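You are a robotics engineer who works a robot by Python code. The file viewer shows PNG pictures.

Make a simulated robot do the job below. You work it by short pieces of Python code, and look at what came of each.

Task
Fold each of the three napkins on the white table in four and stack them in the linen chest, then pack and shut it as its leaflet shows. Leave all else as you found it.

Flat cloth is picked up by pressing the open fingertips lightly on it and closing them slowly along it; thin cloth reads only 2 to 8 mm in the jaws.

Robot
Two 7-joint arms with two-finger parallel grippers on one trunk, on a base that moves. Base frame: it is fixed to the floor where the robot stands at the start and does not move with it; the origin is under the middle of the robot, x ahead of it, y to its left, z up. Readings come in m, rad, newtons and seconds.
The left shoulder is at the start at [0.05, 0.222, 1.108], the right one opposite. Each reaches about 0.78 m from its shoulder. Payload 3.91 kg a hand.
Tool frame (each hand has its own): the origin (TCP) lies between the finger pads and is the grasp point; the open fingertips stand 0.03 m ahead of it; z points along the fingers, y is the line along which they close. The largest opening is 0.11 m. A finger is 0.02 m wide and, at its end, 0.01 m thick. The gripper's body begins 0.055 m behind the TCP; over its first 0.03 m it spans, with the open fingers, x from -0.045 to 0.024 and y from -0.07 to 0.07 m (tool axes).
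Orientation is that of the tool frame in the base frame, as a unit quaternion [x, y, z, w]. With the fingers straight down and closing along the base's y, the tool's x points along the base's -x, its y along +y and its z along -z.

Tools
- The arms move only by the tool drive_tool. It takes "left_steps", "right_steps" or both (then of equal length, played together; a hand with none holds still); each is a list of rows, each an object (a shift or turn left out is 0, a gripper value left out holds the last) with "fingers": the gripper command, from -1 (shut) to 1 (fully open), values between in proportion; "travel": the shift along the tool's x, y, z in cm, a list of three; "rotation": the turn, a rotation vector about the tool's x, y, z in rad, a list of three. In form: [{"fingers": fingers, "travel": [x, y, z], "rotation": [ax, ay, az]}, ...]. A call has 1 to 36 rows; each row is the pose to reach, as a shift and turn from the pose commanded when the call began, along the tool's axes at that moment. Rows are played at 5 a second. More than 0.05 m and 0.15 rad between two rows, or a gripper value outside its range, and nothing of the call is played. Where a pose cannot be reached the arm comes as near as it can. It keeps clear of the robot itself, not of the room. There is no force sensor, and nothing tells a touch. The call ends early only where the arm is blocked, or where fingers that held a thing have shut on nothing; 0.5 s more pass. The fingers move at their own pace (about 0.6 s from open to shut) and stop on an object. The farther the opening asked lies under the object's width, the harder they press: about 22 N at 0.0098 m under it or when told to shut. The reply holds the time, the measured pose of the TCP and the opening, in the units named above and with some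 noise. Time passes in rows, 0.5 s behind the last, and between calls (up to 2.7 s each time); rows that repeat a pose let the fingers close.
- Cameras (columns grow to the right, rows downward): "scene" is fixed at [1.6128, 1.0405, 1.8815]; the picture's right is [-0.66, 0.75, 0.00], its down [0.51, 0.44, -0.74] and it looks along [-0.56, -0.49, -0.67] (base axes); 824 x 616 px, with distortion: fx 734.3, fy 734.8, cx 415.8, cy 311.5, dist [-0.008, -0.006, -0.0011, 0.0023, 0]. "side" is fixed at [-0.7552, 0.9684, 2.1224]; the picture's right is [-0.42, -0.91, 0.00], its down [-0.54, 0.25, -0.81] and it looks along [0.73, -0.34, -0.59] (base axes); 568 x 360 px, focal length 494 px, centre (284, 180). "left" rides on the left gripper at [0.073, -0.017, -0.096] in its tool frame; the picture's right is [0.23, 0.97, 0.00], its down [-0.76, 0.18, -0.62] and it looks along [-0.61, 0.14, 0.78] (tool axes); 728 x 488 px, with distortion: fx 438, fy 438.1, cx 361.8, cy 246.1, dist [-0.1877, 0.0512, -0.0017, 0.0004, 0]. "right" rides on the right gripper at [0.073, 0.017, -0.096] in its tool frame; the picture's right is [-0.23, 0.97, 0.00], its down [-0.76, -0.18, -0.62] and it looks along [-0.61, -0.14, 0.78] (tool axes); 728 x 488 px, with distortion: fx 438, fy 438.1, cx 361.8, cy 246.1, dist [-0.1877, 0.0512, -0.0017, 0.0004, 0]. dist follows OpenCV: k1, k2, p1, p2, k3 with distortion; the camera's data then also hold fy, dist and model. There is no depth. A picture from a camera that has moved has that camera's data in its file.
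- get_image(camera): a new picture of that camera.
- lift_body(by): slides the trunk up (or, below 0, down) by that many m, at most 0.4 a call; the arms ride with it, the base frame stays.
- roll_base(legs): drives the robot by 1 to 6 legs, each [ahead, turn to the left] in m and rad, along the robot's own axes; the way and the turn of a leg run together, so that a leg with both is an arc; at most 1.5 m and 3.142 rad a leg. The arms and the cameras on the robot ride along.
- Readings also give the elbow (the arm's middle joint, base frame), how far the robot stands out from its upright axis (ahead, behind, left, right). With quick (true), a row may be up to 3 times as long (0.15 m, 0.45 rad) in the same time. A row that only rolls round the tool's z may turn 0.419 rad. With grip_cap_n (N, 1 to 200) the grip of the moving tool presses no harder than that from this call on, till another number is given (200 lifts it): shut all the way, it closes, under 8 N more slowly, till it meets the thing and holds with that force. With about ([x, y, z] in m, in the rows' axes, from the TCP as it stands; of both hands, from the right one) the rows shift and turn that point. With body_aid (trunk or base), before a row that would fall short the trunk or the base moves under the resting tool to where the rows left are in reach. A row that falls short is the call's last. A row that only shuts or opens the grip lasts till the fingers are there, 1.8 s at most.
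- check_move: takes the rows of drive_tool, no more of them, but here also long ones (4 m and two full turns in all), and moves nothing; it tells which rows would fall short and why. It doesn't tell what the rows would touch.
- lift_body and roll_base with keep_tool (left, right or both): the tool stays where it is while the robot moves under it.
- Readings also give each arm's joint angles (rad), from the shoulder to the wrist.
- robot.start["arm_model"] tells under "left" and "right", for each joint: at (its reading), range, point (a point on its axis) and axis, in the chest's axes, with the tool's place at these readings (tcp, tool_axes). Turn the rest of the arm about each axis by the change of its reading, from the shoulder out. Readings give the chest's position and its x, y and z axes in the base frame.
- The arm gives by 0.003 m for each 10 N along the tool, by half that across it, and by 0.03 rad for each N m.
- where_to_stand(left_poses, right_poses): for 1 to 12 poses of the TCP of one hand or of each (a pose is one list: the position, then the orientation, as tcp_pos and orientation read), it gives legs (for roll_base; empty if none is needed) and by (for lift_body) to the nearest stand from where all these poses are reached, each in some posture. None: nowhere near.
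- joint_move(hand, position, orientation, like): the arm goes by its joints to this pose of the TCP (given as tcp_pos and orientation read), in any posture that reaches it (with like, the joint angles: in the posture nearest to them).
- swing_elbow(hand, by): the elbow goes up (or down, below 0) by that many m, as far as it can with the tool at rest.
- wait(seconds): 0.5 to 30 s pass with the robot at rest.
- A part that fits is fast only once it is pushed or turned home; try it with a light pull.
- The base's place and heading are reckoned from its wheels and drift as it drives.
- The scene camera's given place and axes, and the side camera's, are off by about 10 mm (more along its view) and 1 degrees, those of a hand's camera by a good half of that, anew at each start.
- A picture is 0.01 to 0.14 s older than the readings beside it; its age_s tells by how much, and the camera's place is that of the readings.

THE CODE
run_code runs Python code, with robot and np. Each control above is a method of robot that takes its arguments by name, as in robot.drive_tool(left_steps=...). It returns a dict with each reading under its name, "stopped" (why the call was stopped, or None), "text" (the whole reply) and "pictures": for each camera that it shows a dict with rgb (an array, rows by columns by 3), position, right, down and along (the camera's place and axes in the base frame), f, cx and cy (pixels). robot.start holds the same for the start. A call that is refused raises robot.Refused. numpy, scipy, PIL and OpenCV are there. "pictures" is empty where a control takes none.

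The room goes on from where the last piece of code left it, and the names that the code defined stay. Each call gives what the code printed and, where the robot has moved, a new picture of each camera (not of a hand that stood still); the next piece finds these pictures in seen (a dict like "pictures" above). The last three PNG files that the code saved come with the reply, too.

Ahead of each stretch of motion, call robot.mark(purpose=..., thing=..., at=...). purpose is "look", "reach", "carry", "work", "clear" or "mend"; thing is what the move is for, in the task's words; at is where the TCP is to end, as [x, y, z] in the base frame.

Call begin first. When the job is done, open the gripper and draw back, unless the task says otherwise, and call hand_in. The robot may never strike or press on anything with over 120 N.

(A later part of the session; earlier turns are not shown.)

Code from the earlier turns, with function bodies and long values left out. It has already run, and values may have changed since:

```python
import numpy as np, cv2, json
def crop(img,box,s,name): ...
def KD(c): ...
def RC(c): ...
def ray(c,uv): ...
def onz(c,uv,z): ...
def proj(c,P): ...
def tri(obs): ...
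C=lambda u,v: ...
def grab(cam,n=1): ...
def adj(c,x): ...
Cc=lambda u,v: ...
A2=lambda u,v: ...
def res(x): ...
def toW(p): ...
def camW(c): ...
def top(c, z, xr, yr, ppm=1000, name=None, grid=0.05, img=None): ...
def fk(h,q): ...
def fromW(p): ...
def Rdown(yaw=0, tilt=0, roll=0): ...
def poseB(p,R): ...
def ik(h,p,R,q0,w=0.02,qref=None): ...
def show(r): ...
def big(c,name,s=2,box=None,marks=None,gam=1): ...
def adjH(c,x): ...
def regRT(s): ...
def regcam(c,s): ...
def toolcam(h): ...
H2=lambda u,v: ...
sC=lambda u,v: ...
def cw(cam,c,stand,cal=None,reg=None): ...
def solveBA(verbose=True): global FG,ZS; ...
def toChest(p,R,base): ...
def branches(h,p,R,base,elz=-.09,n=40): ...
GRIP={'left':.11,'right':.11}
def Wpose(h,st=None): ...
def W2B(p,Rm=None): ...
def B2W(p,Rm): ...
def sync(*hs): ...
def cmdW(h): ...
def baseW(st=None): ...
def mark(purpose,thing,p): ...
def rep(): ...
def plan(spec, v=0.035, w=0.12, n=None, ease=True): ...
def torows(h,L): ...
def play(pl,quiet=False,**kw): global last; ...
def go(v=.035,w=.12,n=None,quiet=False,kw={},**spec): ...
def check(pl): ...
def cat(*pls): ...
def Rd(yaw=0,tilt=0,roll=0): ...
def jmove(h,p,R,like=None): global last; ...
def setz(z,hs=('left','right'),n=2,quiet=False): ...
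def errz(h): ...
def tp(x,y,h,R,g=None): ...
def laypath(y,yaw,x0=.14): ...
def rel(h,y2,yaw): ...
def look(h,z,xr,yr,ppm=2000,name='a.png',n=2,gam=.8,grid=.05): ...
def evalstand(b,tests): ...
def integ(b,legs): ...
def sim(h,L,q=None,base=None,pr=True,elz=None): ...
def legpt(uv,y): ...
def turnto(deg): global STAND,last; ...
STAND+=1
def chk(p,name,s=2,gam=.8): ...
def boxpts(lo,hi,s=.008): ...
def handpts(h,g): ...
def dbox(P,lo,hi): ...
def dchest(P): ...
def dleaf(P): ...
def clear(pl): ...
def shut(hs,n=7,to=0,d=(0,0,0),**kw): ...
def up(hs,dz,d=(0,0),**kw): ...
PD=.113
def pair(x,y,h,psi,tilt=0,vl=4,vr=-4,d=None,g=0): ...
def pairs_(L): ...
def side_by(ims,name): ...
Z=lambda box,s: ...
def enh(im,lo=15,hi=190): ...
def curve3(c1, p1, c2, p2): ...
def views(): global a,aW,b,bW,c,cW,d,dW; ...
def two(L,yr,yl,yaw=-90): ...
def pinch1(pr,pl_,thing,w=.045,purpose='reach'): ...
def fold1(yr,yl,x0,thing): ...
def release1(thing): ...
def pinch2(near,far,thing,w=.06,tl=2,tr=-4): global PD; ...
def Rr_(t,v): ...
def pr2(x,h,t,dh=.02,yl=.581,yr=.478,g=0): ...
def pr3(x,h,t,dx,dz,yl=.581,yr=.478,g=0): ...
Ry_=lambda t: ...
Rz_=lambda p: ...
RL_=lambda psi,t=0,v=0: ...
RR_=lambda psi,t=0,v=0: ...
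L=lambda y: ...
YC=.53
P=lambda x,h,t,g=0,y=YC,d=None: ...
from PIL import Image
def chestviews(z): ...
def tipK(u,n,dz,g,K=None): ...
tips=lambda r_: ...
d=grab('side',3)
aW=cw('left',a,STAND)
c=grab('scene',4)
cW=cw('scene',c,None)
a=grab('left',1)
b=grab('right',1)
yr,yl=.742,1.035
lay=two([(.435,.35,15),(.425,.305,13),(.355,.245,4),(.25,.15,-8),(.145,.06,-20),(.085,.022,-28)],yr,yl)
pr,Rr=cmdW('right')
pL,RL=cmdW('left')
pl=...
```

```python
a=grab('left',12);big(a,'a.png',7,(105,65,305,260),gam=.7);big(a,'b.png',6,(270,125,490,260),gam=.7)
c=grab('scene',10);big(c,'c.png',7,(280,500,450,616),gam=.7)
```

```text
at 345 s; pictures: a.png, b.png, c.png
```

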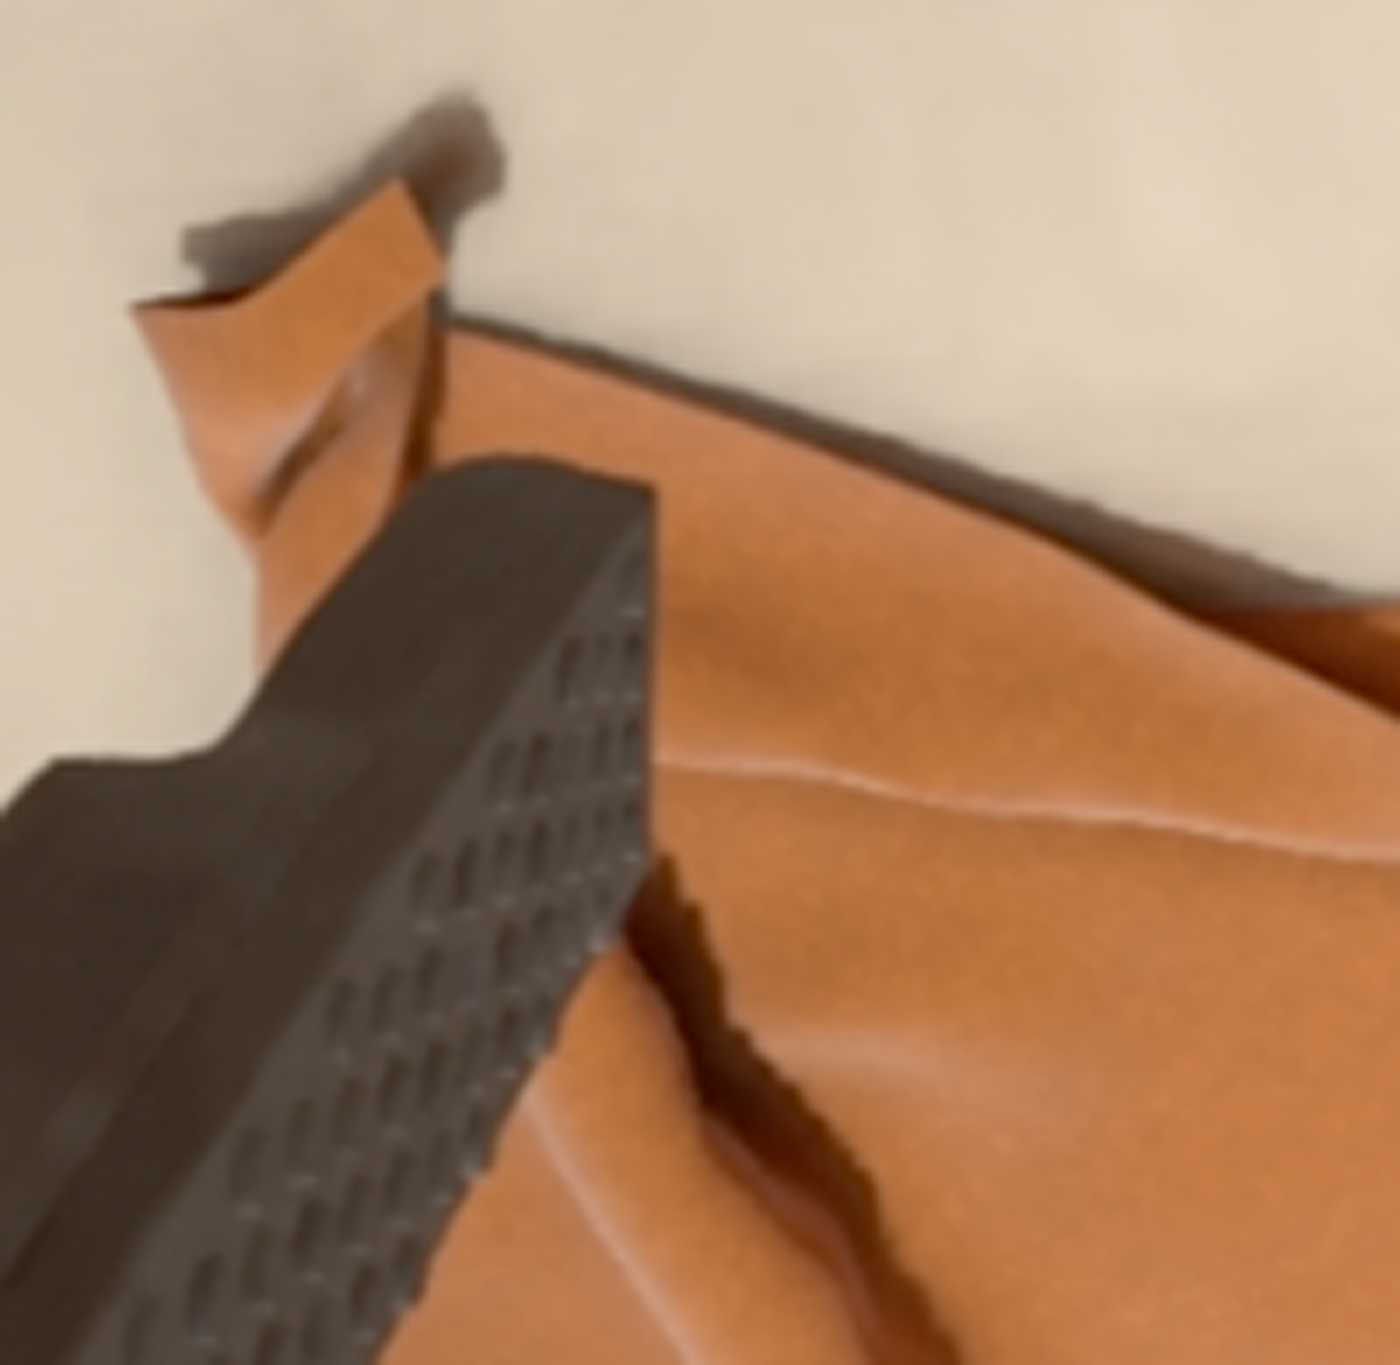

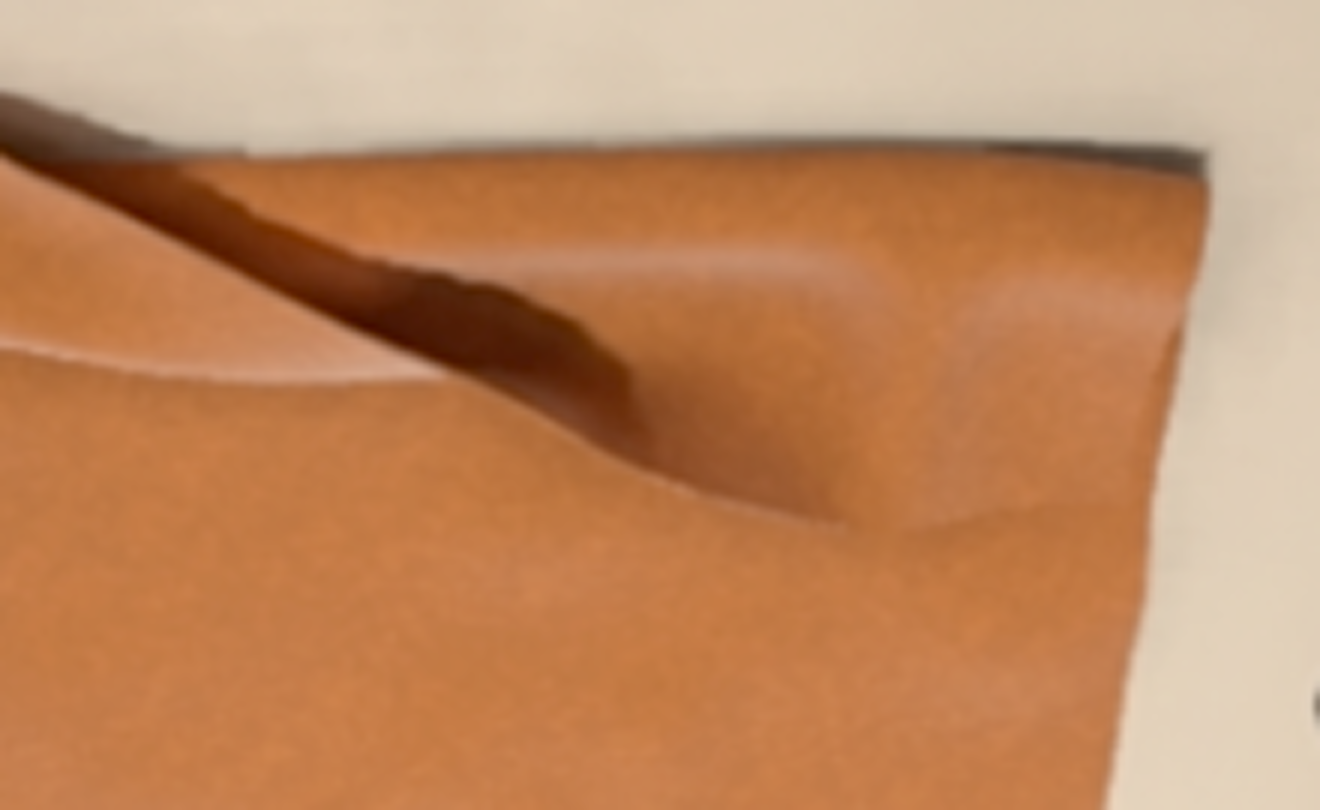

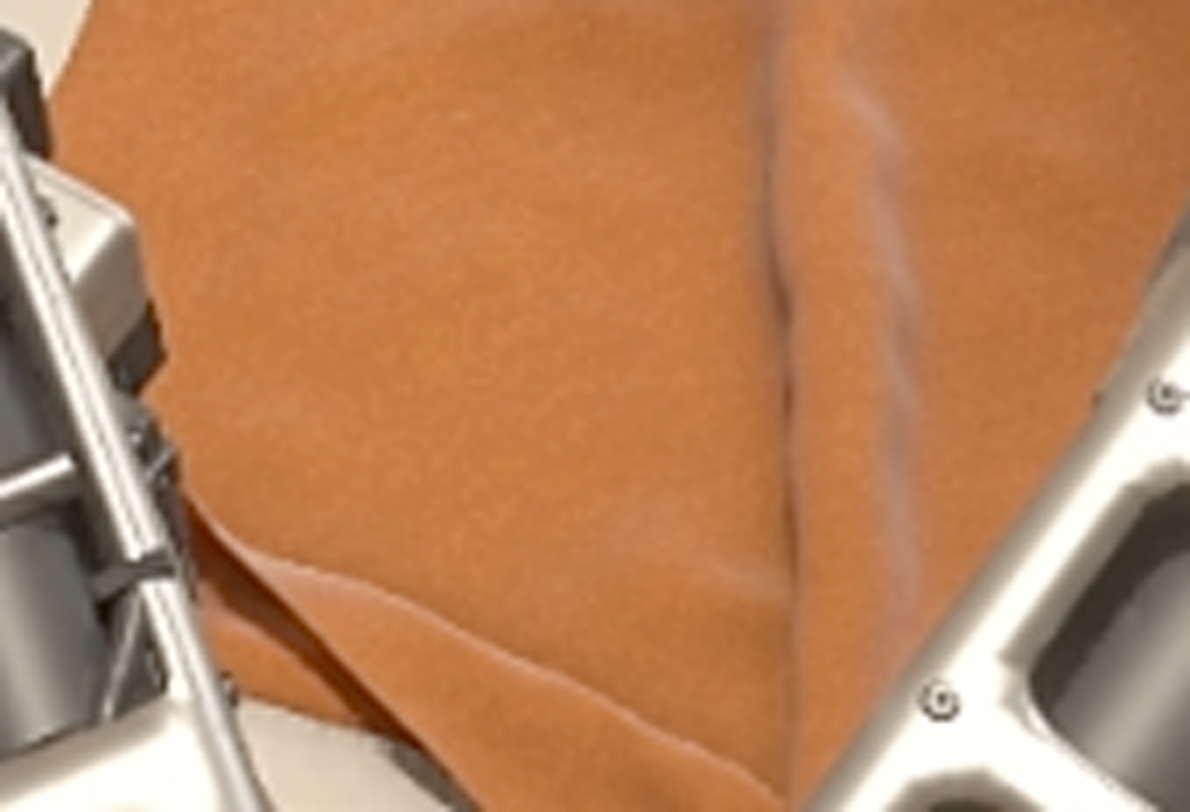

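```python
b=grab('right',4);bW=cw('right',b,STAND);print(onz(bW,np.array([[146,99]]),.801))
pl=plan(dict(right=[tp(.205,.765,.07,Rd(-86),.045),tp(.211,.777,.025,Rd(-84),.045),tp(.211,.777,-.0008,Rd(-84),.045)],
  left=[tp(.213,1.0,.10,Rd(-90),.095),tp(.213,.95,.03,Rd(-88),.09),tp(.213,.95,.004,Rd(-88),.09)]),v=[.035,.03,.012]);check(pl);clear(pl)
mark('reach','orange napkin',pl['left'][-1][0]);play(pl)
pl=plan(dict(left=[tp(.208,1.02,.0035,Rd(-86),.09),tp(.20,1.085,.0035,Rd(-84),.09)]),v=.013);check(pl)
mark('mend','orange napkin',pl['left'][-1][0]);play(pl)
views()
top(cW,.803,(.0,.45),(.68,1.15),2000,'c.png',.05,img=(255*(c['rgb']/255.)**.7).astype(np.uint8))
big(a,'a.png',1.5,gam=.6);big(b,'b.png',1.5,gam=.6)
```

```text
[[0.0496 0.7412 0.801 ]]
10 every row is in reach
{'hh': (0.022, 8), 'ch': (0.049, 4), 'leaf': (0.2467, 9), 'zmin': (0.7992, 9)}
left p [0.212  0.9497 0.8338] err mm [-1.  -0.3 -0.2] rot [-0.002 -0.002  0.   ] open 0.0903 q [ 1.41  1.16 -2.01  2.19  1.15 -1.15 -0.27] el [0.12 1.19 1.15]
right p [0.211  0.7771 0.8313] err mm [0.  0.1 2.1] rot [-0.002  0.    -0.001] open 0.0429 q [ 1.53 -0.13 -2.07  1.54 -1.6   1.08 -0.11] el [0.19 0.52 1.16]
base [-0.1282  0.7325  1.1797 -0.1368] stopped None {"left joints allow a turn about the tool's z of": [2.793, -3.316], "right joints allow a turn about the tool's z of": [3.142, -2.793]}
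12 every row is in reach
left p [0.1989 1.085  0.8341] err mm [-1.1 -0.   0.6] rot [-0.002 -0.002  0.001] open 0.0903 q [ 1.39  1.58 -1.99  2.11  1.24 -1.06 -0.72] el [0.   1.24 1.17]
right p [0.211  0.7771 0.8313] err mm [0.  0.1 2.1] rot [-0.002  0.    -0.001] open 0.0429 q [ 1.53 -0.13 -2.07  1.54 -1.6   1.08 -0.11] el [0.19 0.52 1.16]
base [-0.1283  0.7326  1.1796 -0.1368] stopped None {"left joints allow a turn about the tool's z of": [2.269, -3.665]}
at 350 s; pictures: scene, right, left, side, c.png, a.png, b.png
```

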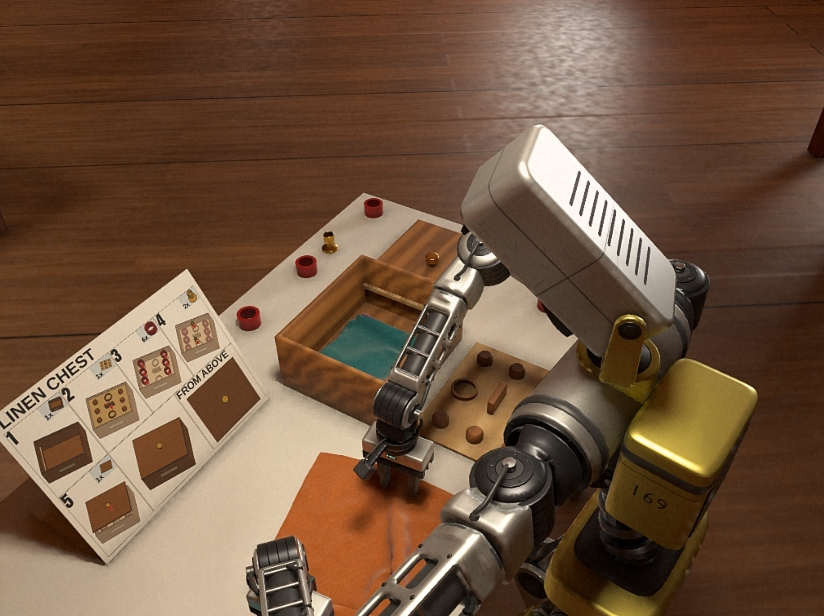

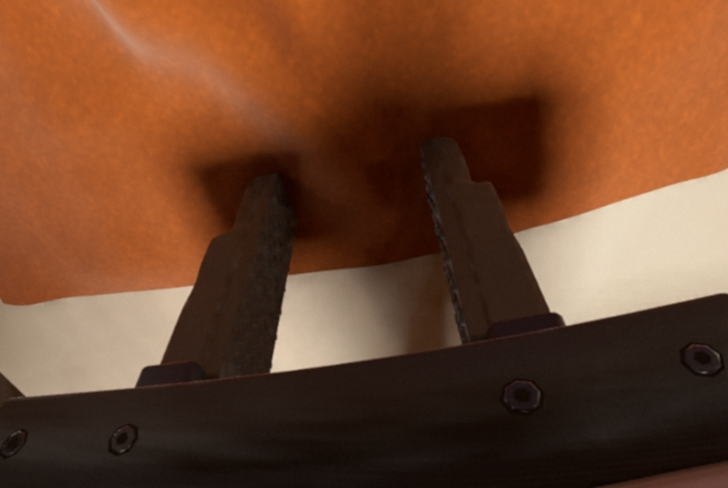

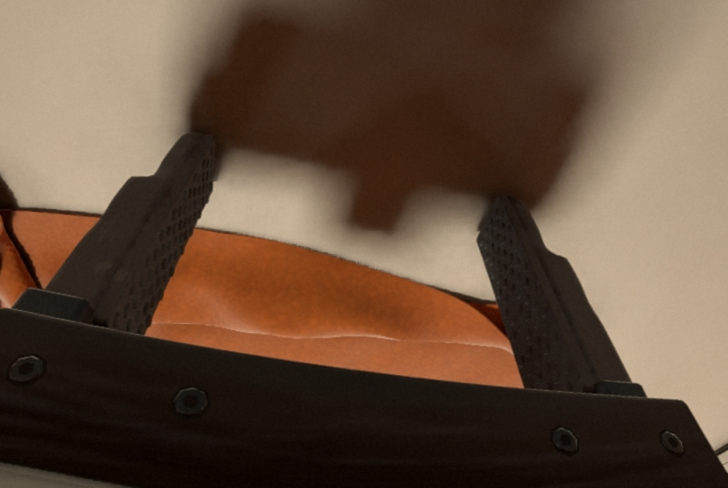

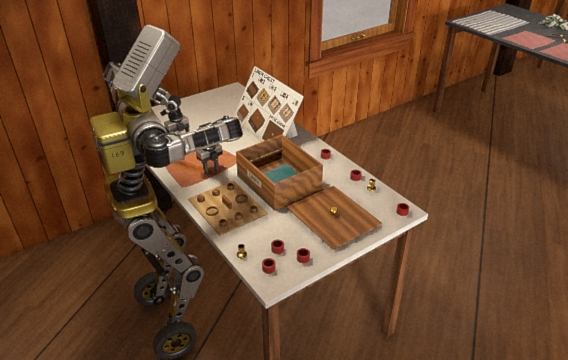

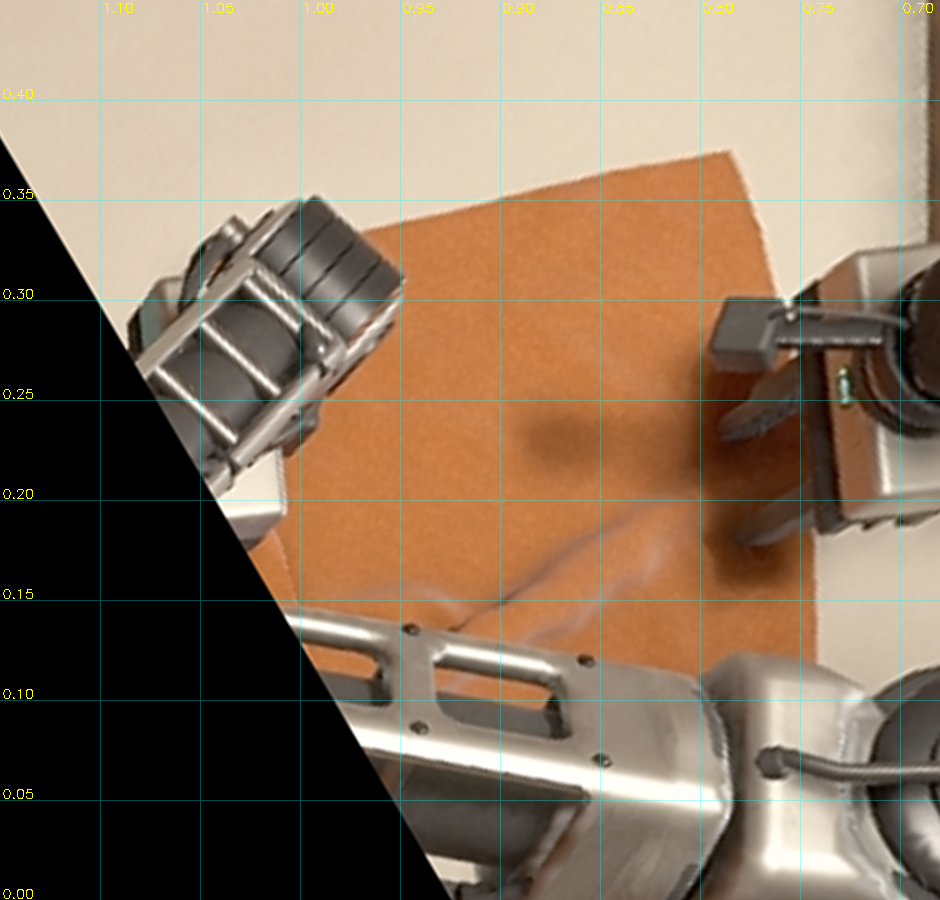

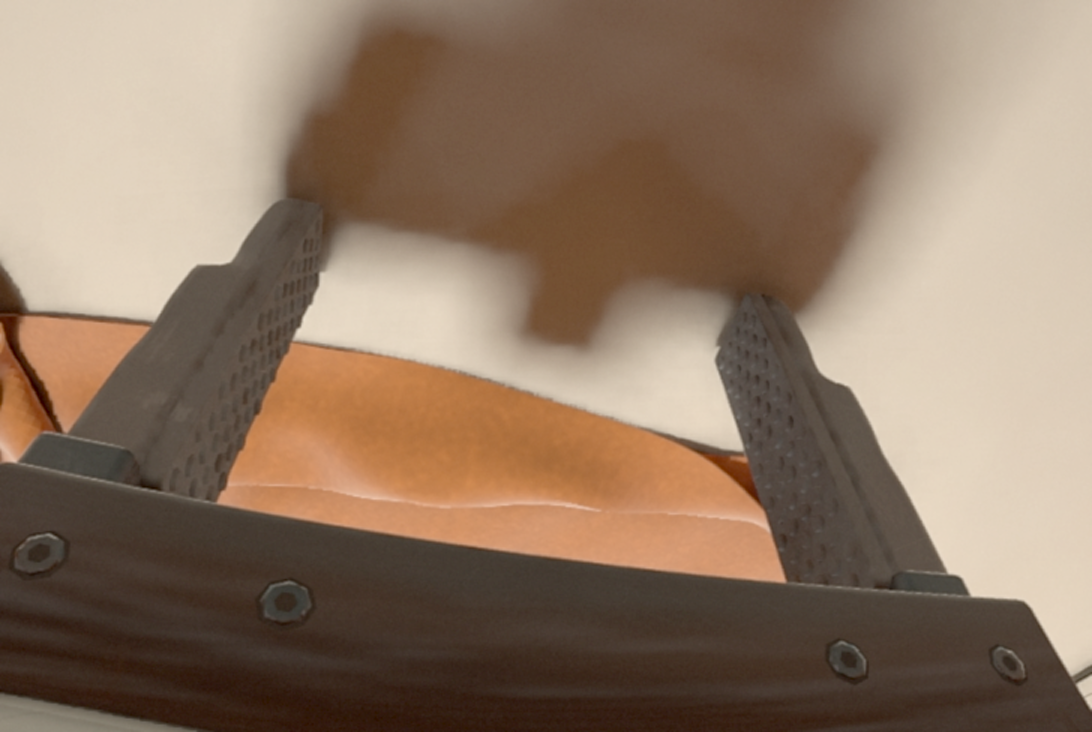

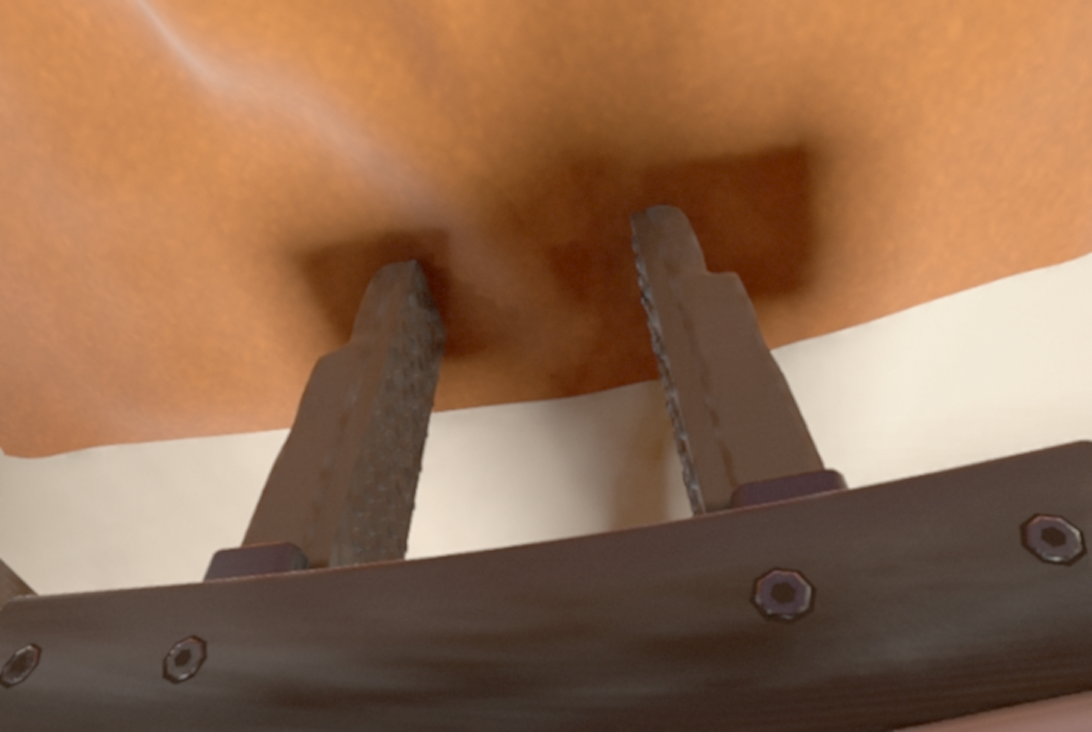

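```python
a=grab('left',6);aW=cw('left',a,STAND)
top(aW,.805,(.03,.38),(.93,1.13),3500,'b.png',.025,img=(255*(a['rgb']/255.)**.6).astype(np.uint8))
d=grab('side',8);big(d,'d.png',14,(150,125,250,195),gam=.7)
```

```text
at 350 s; pictures: b.png, d.png
```

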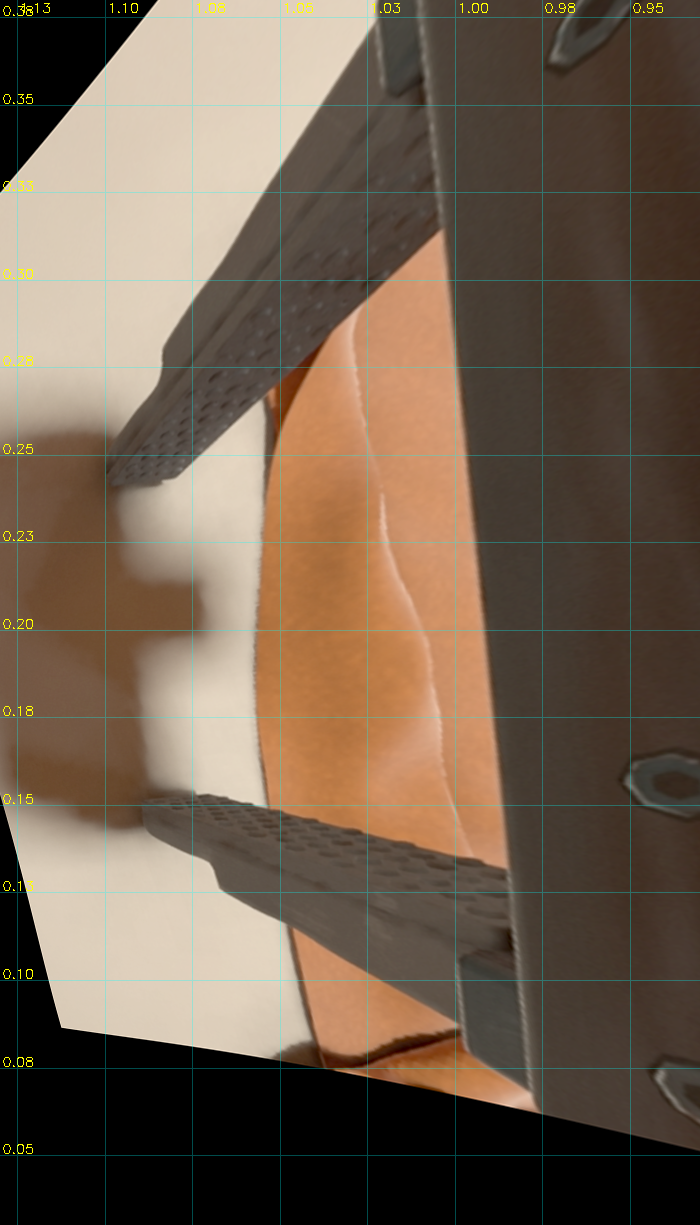

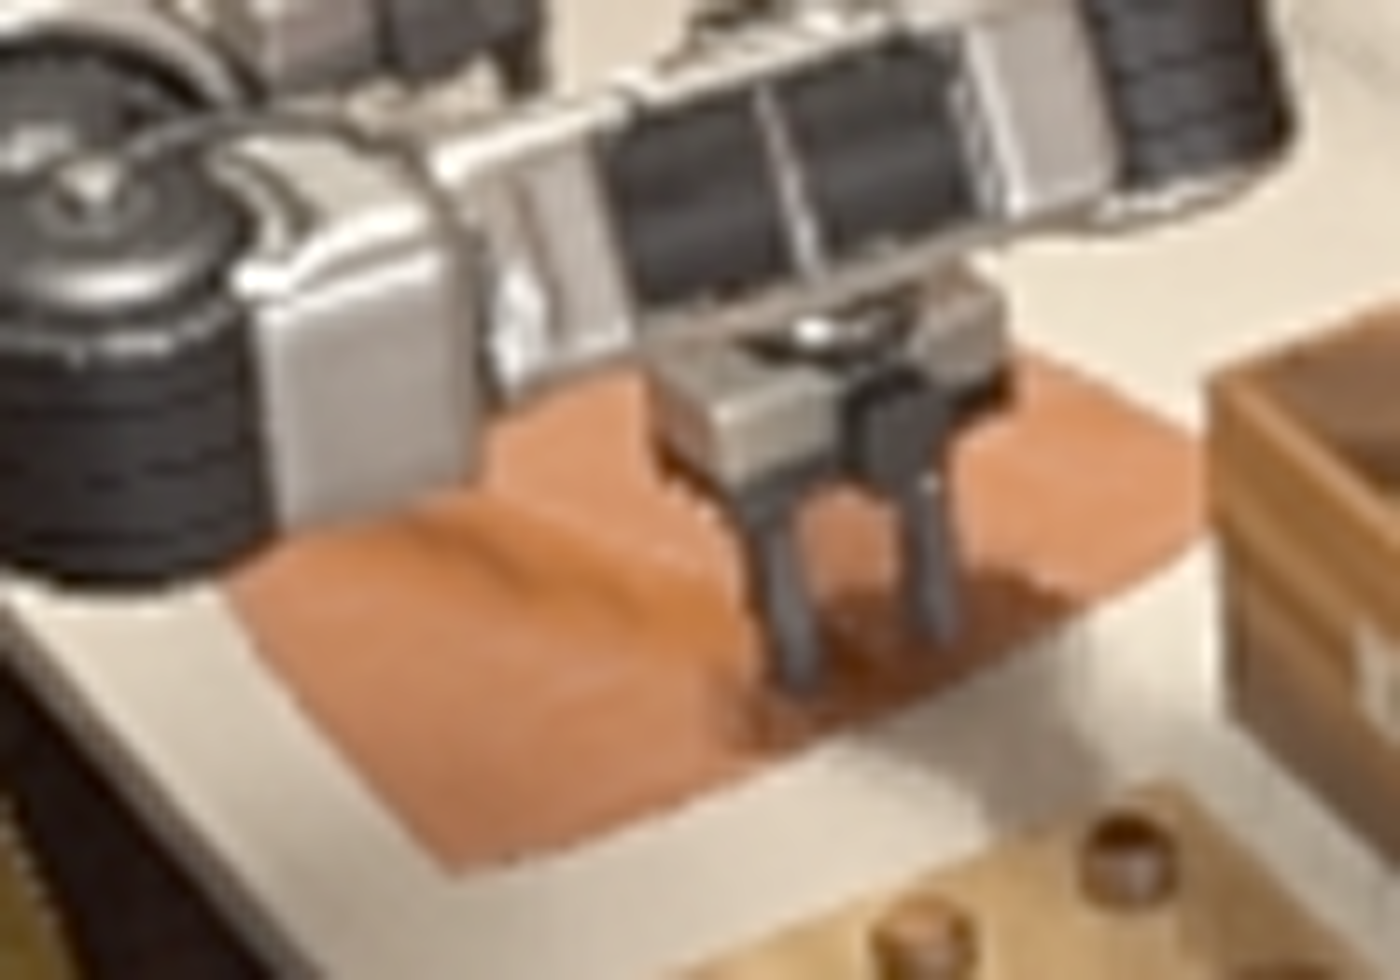

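```python
w=.045
pl=plan(dict(left=[tp(.19,1.075,.022,Rd(-82),.075),tp(.156,1.036,.022,Rd(-78),w),tp(.154,1.032,-.0006,Rd(-78),w)]),v=[.015,.025,.012]);check(pl);clear(pl)
mark('reach','orange napkin',pl['left'][-1][0]);play(pl,quiet=True)
pl=plan(dict(left=[tp(.149,1.056,-.0006,Rd(-78),w)]),v=.006)
mark('mend','orange napkin',pl['left'][-1][0]);play(pl)
views()
top(cW,.803,(.0,.45),(.68,1.15),2000,'c.png',.05,img=(255*(c['rgb']/255.)**.7).astype(np.uint8))
big(a,'a.png',1.5,gam=.6);top(aW,.803,(.0,.38),(.88,1.15),2800,'b.png',.025,img=(255*(a['rgb']/255.)**.6).astype(np.uint8))
```

```text
7 every row is in reach
{'hh': (0.1116, 6), 'ch': (0.3251, 6), 'leaf': (0.2647, 0), 'zmin': (0.7994, 6)}
left p [0.1489 1.0549 0.8313] err mm [-0.1 -1.1  1.9] rot [-0.004 -0.    -0.002] open 0.0451 q [ 1.3   1.63 -2.    2.3   1.07 -1.05 -0.44] el [-0.01  1.24  1.17]
right p [0.211  0.777  0.8313] err mm [ 0.  -0.   2.1] rot [-0.002  0.    -0.001] open 0.0429 q [ 1.53 -0.13 -2.07  1.54 -1.6   1.08 -0.11] el [0.19 0.52 1.16]
base [-0.1284  0.7322  1.1796 -0.1368] stopped None {"left joints allow a turn about the tool's z of": [2.443, -3.316]}
at 353 s; pictures: scene, left, side, c.png, a.png, b.png
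```

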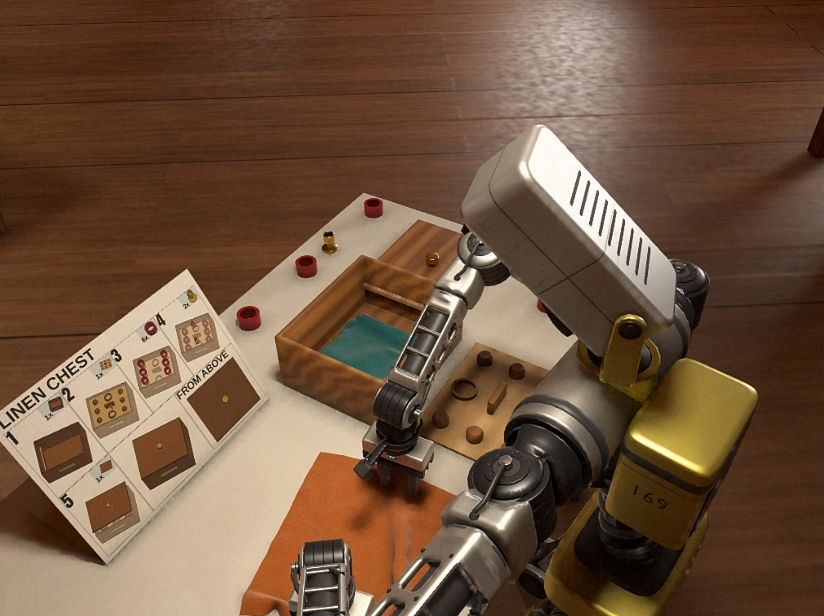

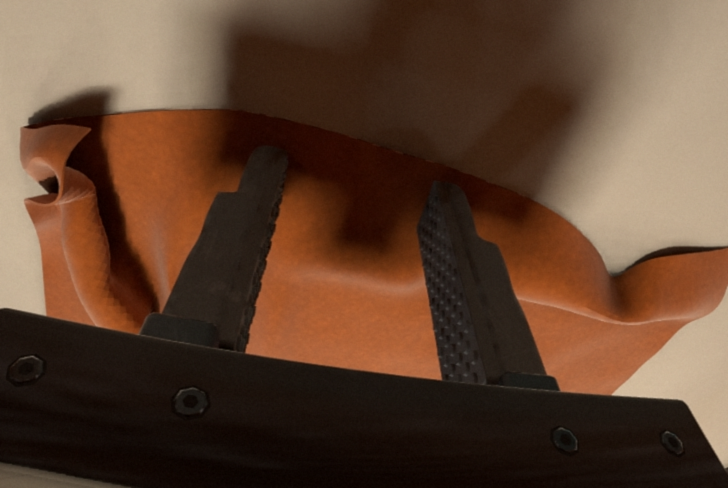

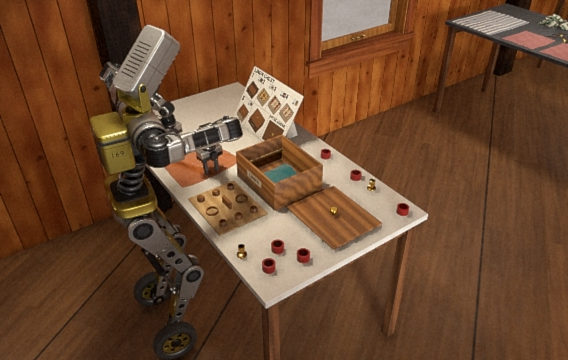

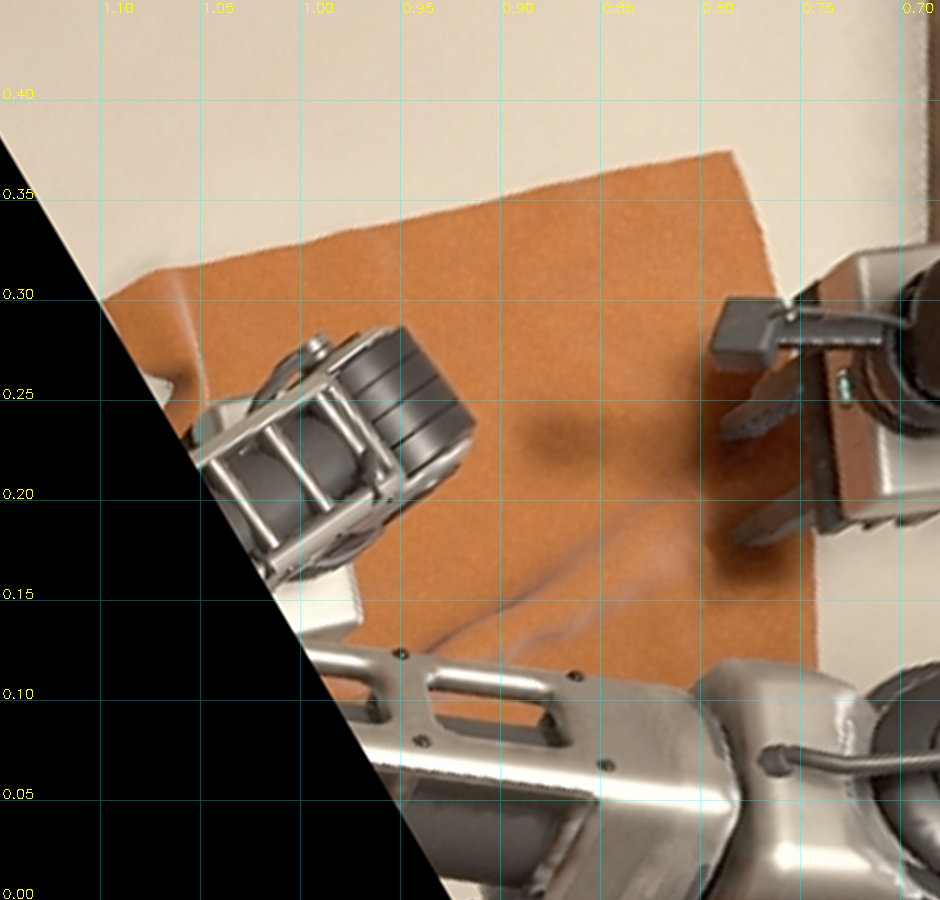

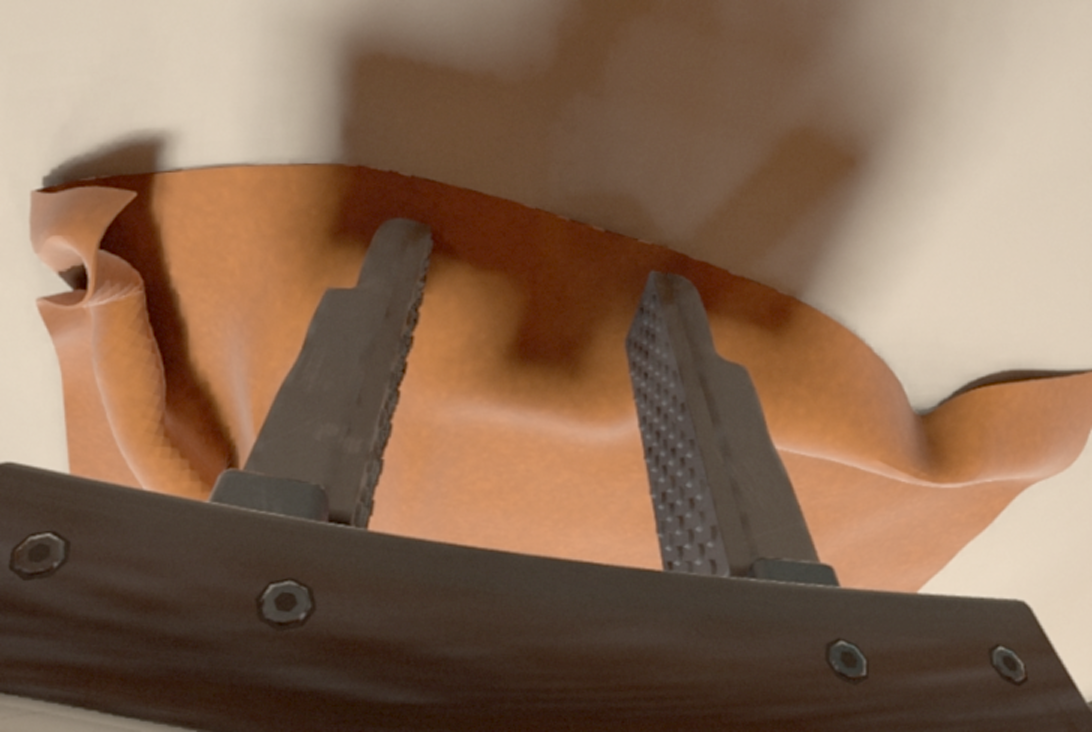

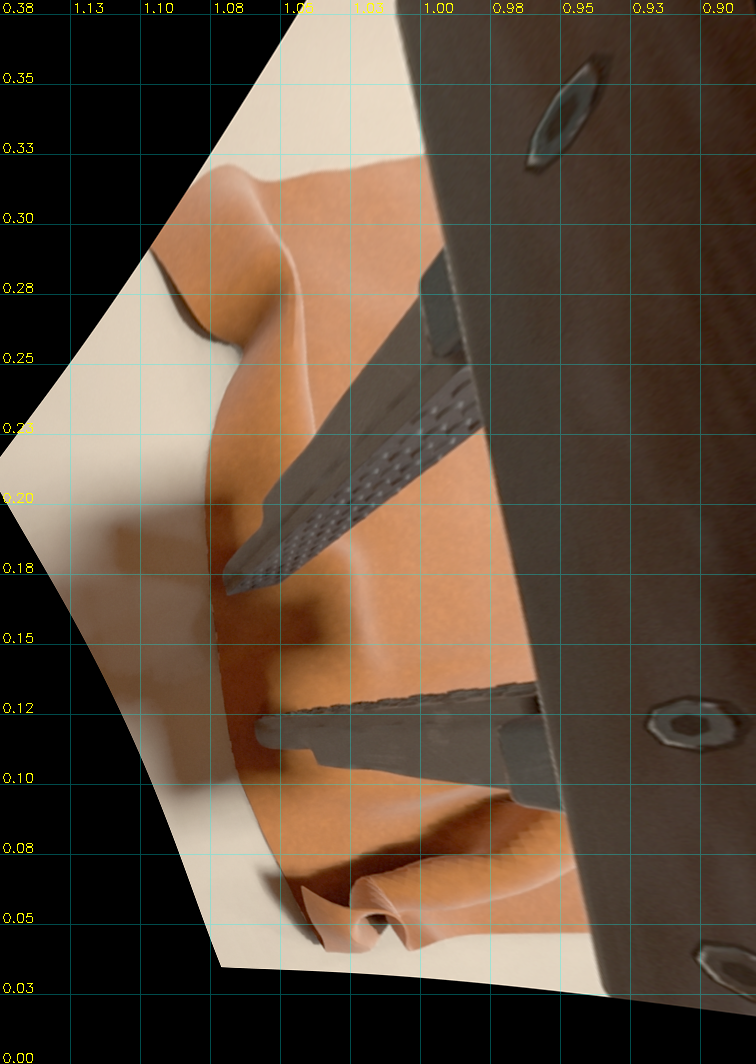

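```python
print(rep())
print(GRIP, PD, YC)
```

```text
left p [0.1489 1.0549 0.8313] err mm [-0.1 -1.1  1.9] rot [-0.004 -0.    -0.002] open 0.0451 q [ 1.3   1.63 -2.    2.3   1.07 -1.05 -0.44] el [-0.01  1.24  1.17]
right p [0.211  0.777  0.8313] err mm [ 0.  -0.   2.1] rot [-0.002  0.    -0.001] open 0.0429 q [ 1.53 -0.13 -2.07  1.54 -1.6   1.08 -0.11] el [0.19 0.52 1.16]
base [-0.1284  0.7322  1.1796 -0.1368] stopped None {"left joints allow a turn about the tool's z of": [2.443, -3.316]}
None
{'left': np.float64(0.045), 'right': np.float64(0.045)} 0.10707474025184463 0.53
at 353 s; pictures: none, as the robot has not moved
```

```python
views()
from PIL import Image
Image.fromarray(c['rgb']).save('s.png');Image.fromarray(a['rgb']).save('l.png');Image.fromarray(b['rgb']).save('r.png')
```

```text
at 353 s; pictures: s.png, l.png, r.png
```

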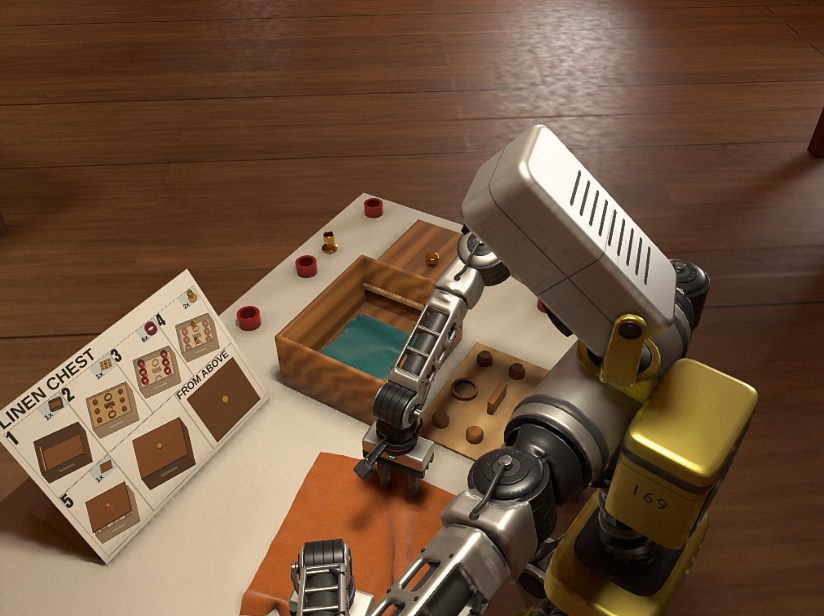

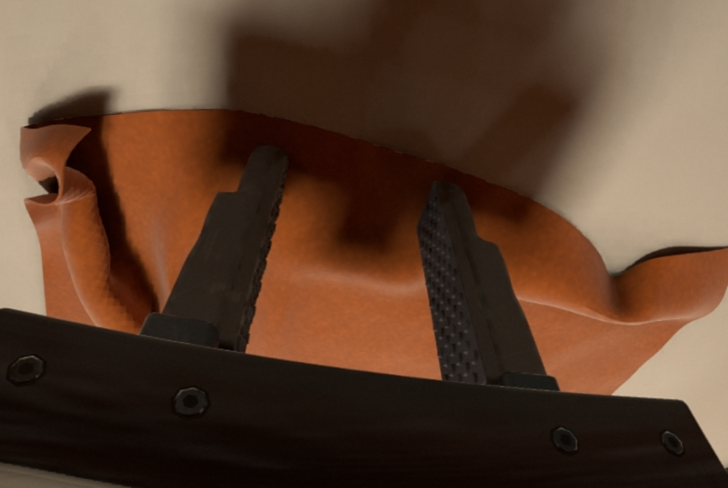

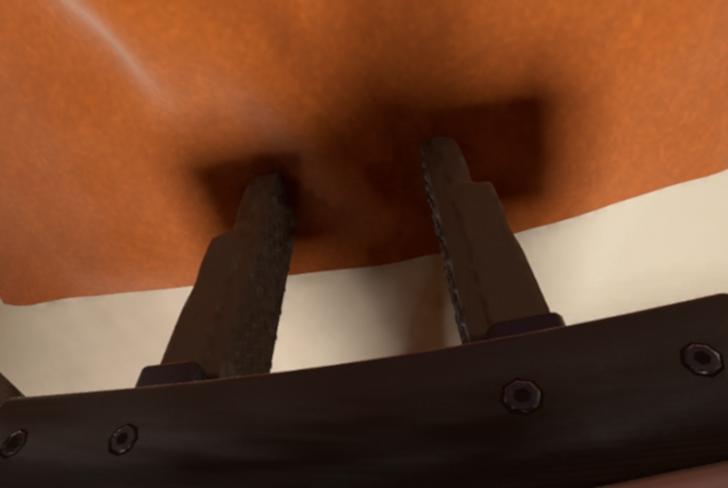

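```python
L=lambda y,x0=.35:[tp(x0,y,.17,Rd(-90)),tp(x0-.045,y,.132,Rd(-90,5)),tp(x0-.105,y,.08,Rd(-90,13)),tp(x0-.155,y,.036,Rd(-90,20)),tp(x0-.185,y,.015,Rd(-90,24))]
pl=plan(dict(right=[tp(.225,.772,.05,Rd(-85))]+L(.755),left=[tp(.17,1.05,.05,Rd(-80))]+L(1.038)),v=.03);check(pl);clear(pl)
mark('work','orange napkin',cmdW('right')[0])
shut(['left','right'],7,d=(.009,0,.0006))
views();Image.fromarray(a['rgb']).save('l.png');Image.fromarray(b['rgb']).save('r.png')
```

```text
19 every row is in reach
{'hh': (0.1319, 5), 'ch': (0.0474, 15), 'leaf': (0.2233, 9), 'zmin': (0.8018, 18)}
left p [0.1566 1.0556 0.8314] err mm [-1.4 -0.4  1.4] rot [ 0.     0.    -0.002] open 0.0022 q [ 1.3   1.61 -1.99  2.28  1.09 -1.06 -0.44] el [-0.01  1.24  1.17]
right p [0.2196 0.7768 0.8314] err mm [-0.4 -0.2  1.6] rot [0.004 0.002 0.001] open 0.0022 q [ 1.52 -0.13 -2.06  1.51 -1.59  1.08 -0.15] el [0.19 0.52 1.16]
base [-0.1282  0.7324  1.1796 -0.1368] stopped None {"left joints allow a turn about the tool's z of": [2.443, -3.316], "right joints allow a turn about the tool's z of": [3.142, -2.793]}
at 355 s; pictures: scene, right, left, side, l.png, r.png
```

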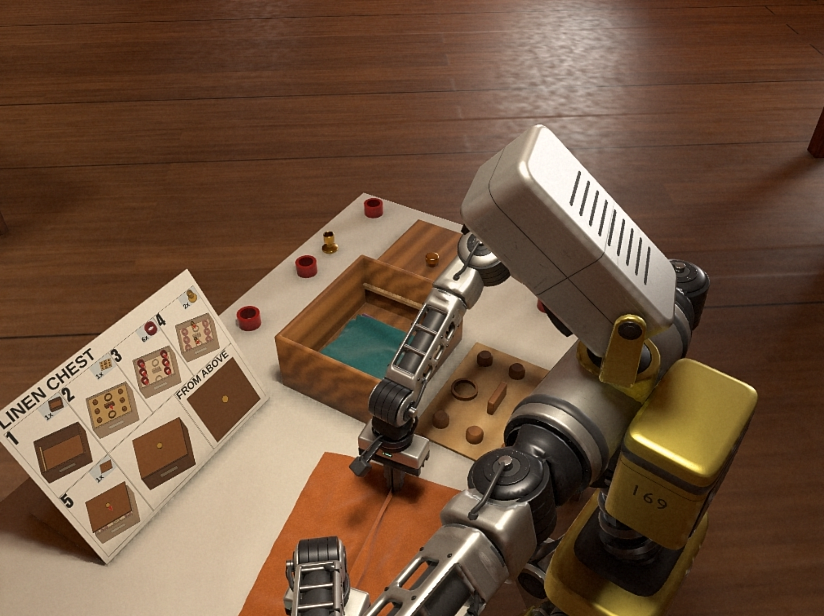

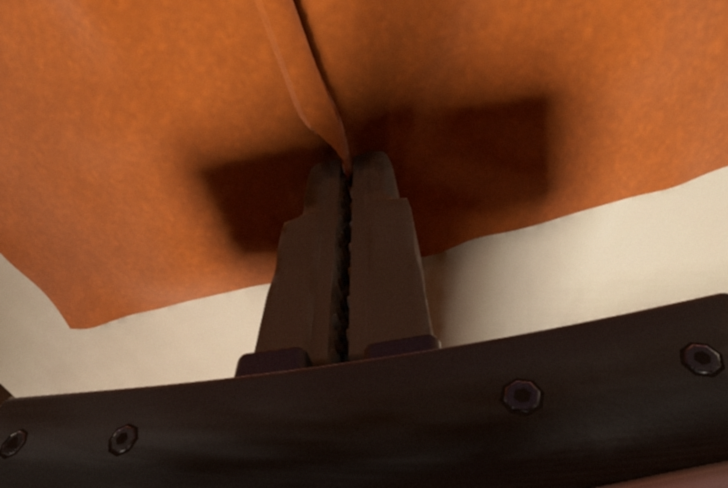

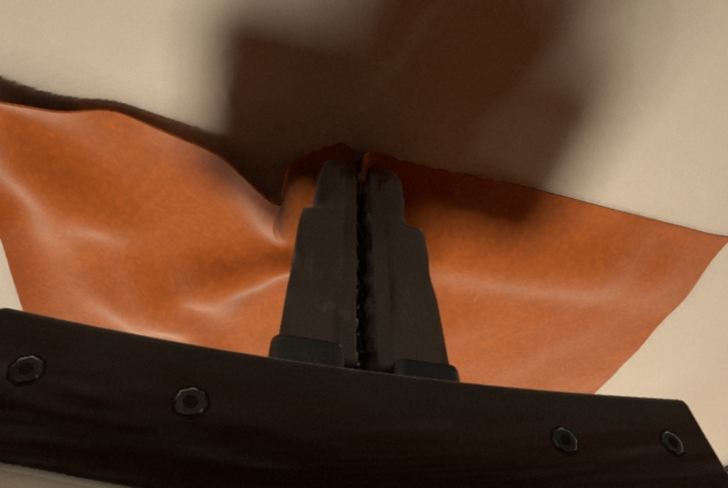

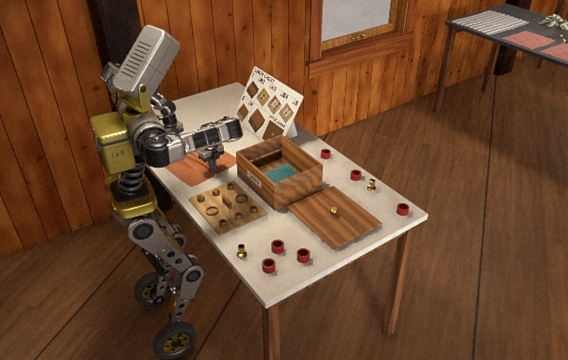

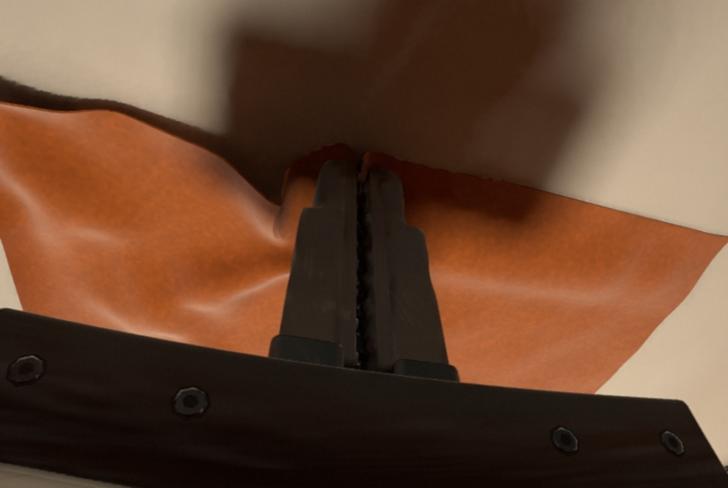

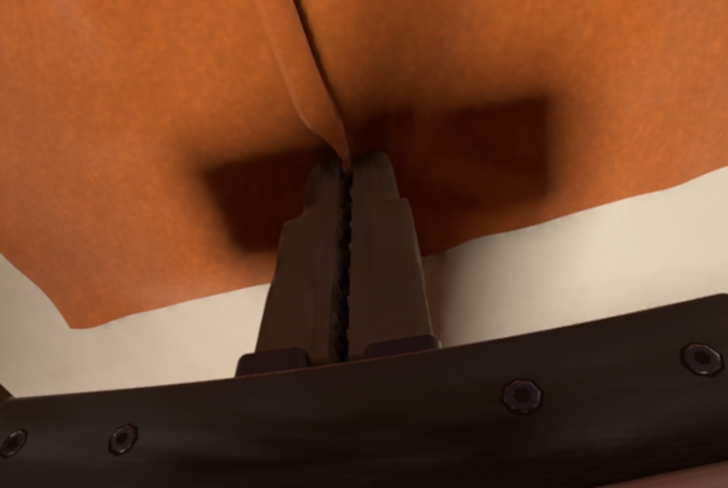

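```python
pl=plan(dict(right=[tp(.232,.772,.045,Rd(-85)),tp(.35,.755,.172,Rd(-90))],left=[tp(.178,1.05,.045,Rd(-80)),tp(.35,1.038,.172,Rd(-90))]),v=[.018,.028]);check(pl);clear(pl)
print([round(float(np.linalg.norm(tips(a_)-tips(b_))),4) for a_,b_ in zip(pl['left'],pl['right'])])
mark('work','orange napkin',pl['right'][-1][0]);play(pl)
views();big(c,'s.png',2.5,(150,330,520,616));big(d,'d.png',4,(130,90,330,240))
```

```text
12 every row is in reach
{'hh': (0.1313, 7), 'ch': (0.0477, 3), 'leaf': (0.2304, 11), 'zmin': (0.8075, 0)}
[0.2853, 0.2843, 0.2835, 0.2828, 0.2822, 0.2817, 0.2813, 0.2811, 0.2812, 0.2816, 0.2824, 0.283]
left p [0.3497 1.0377 1.0019] err mm [-0.3 -0.3 -0.1] rot [0.    0.002 0.003] open 0.0022 q [ 1.74  1.2  -1.75  1.74  1.63 -1.55 -0.91] el [0.11 1.2  1.2 ]
right p [0.3499 0.755  1.0023] err mm [-0.1  0.   0.3] rot [0.    0.    0.007] open 0.0022 q [ 1.75 -0.11 -1.81  1.09 -1.29  1.43 -0.55] el [0.19 0.52 1.23]
base [-0.1278  0.7327  1.1791 -0.1368] stopped None {"left joints allow a turn about the tool's z of": [2.094, -3.84], "right joints allow a turn about the tool's z of": [3.665, -2.443]}
at 360 s; pictures: scene, right, left, side, s.png, d.png
```

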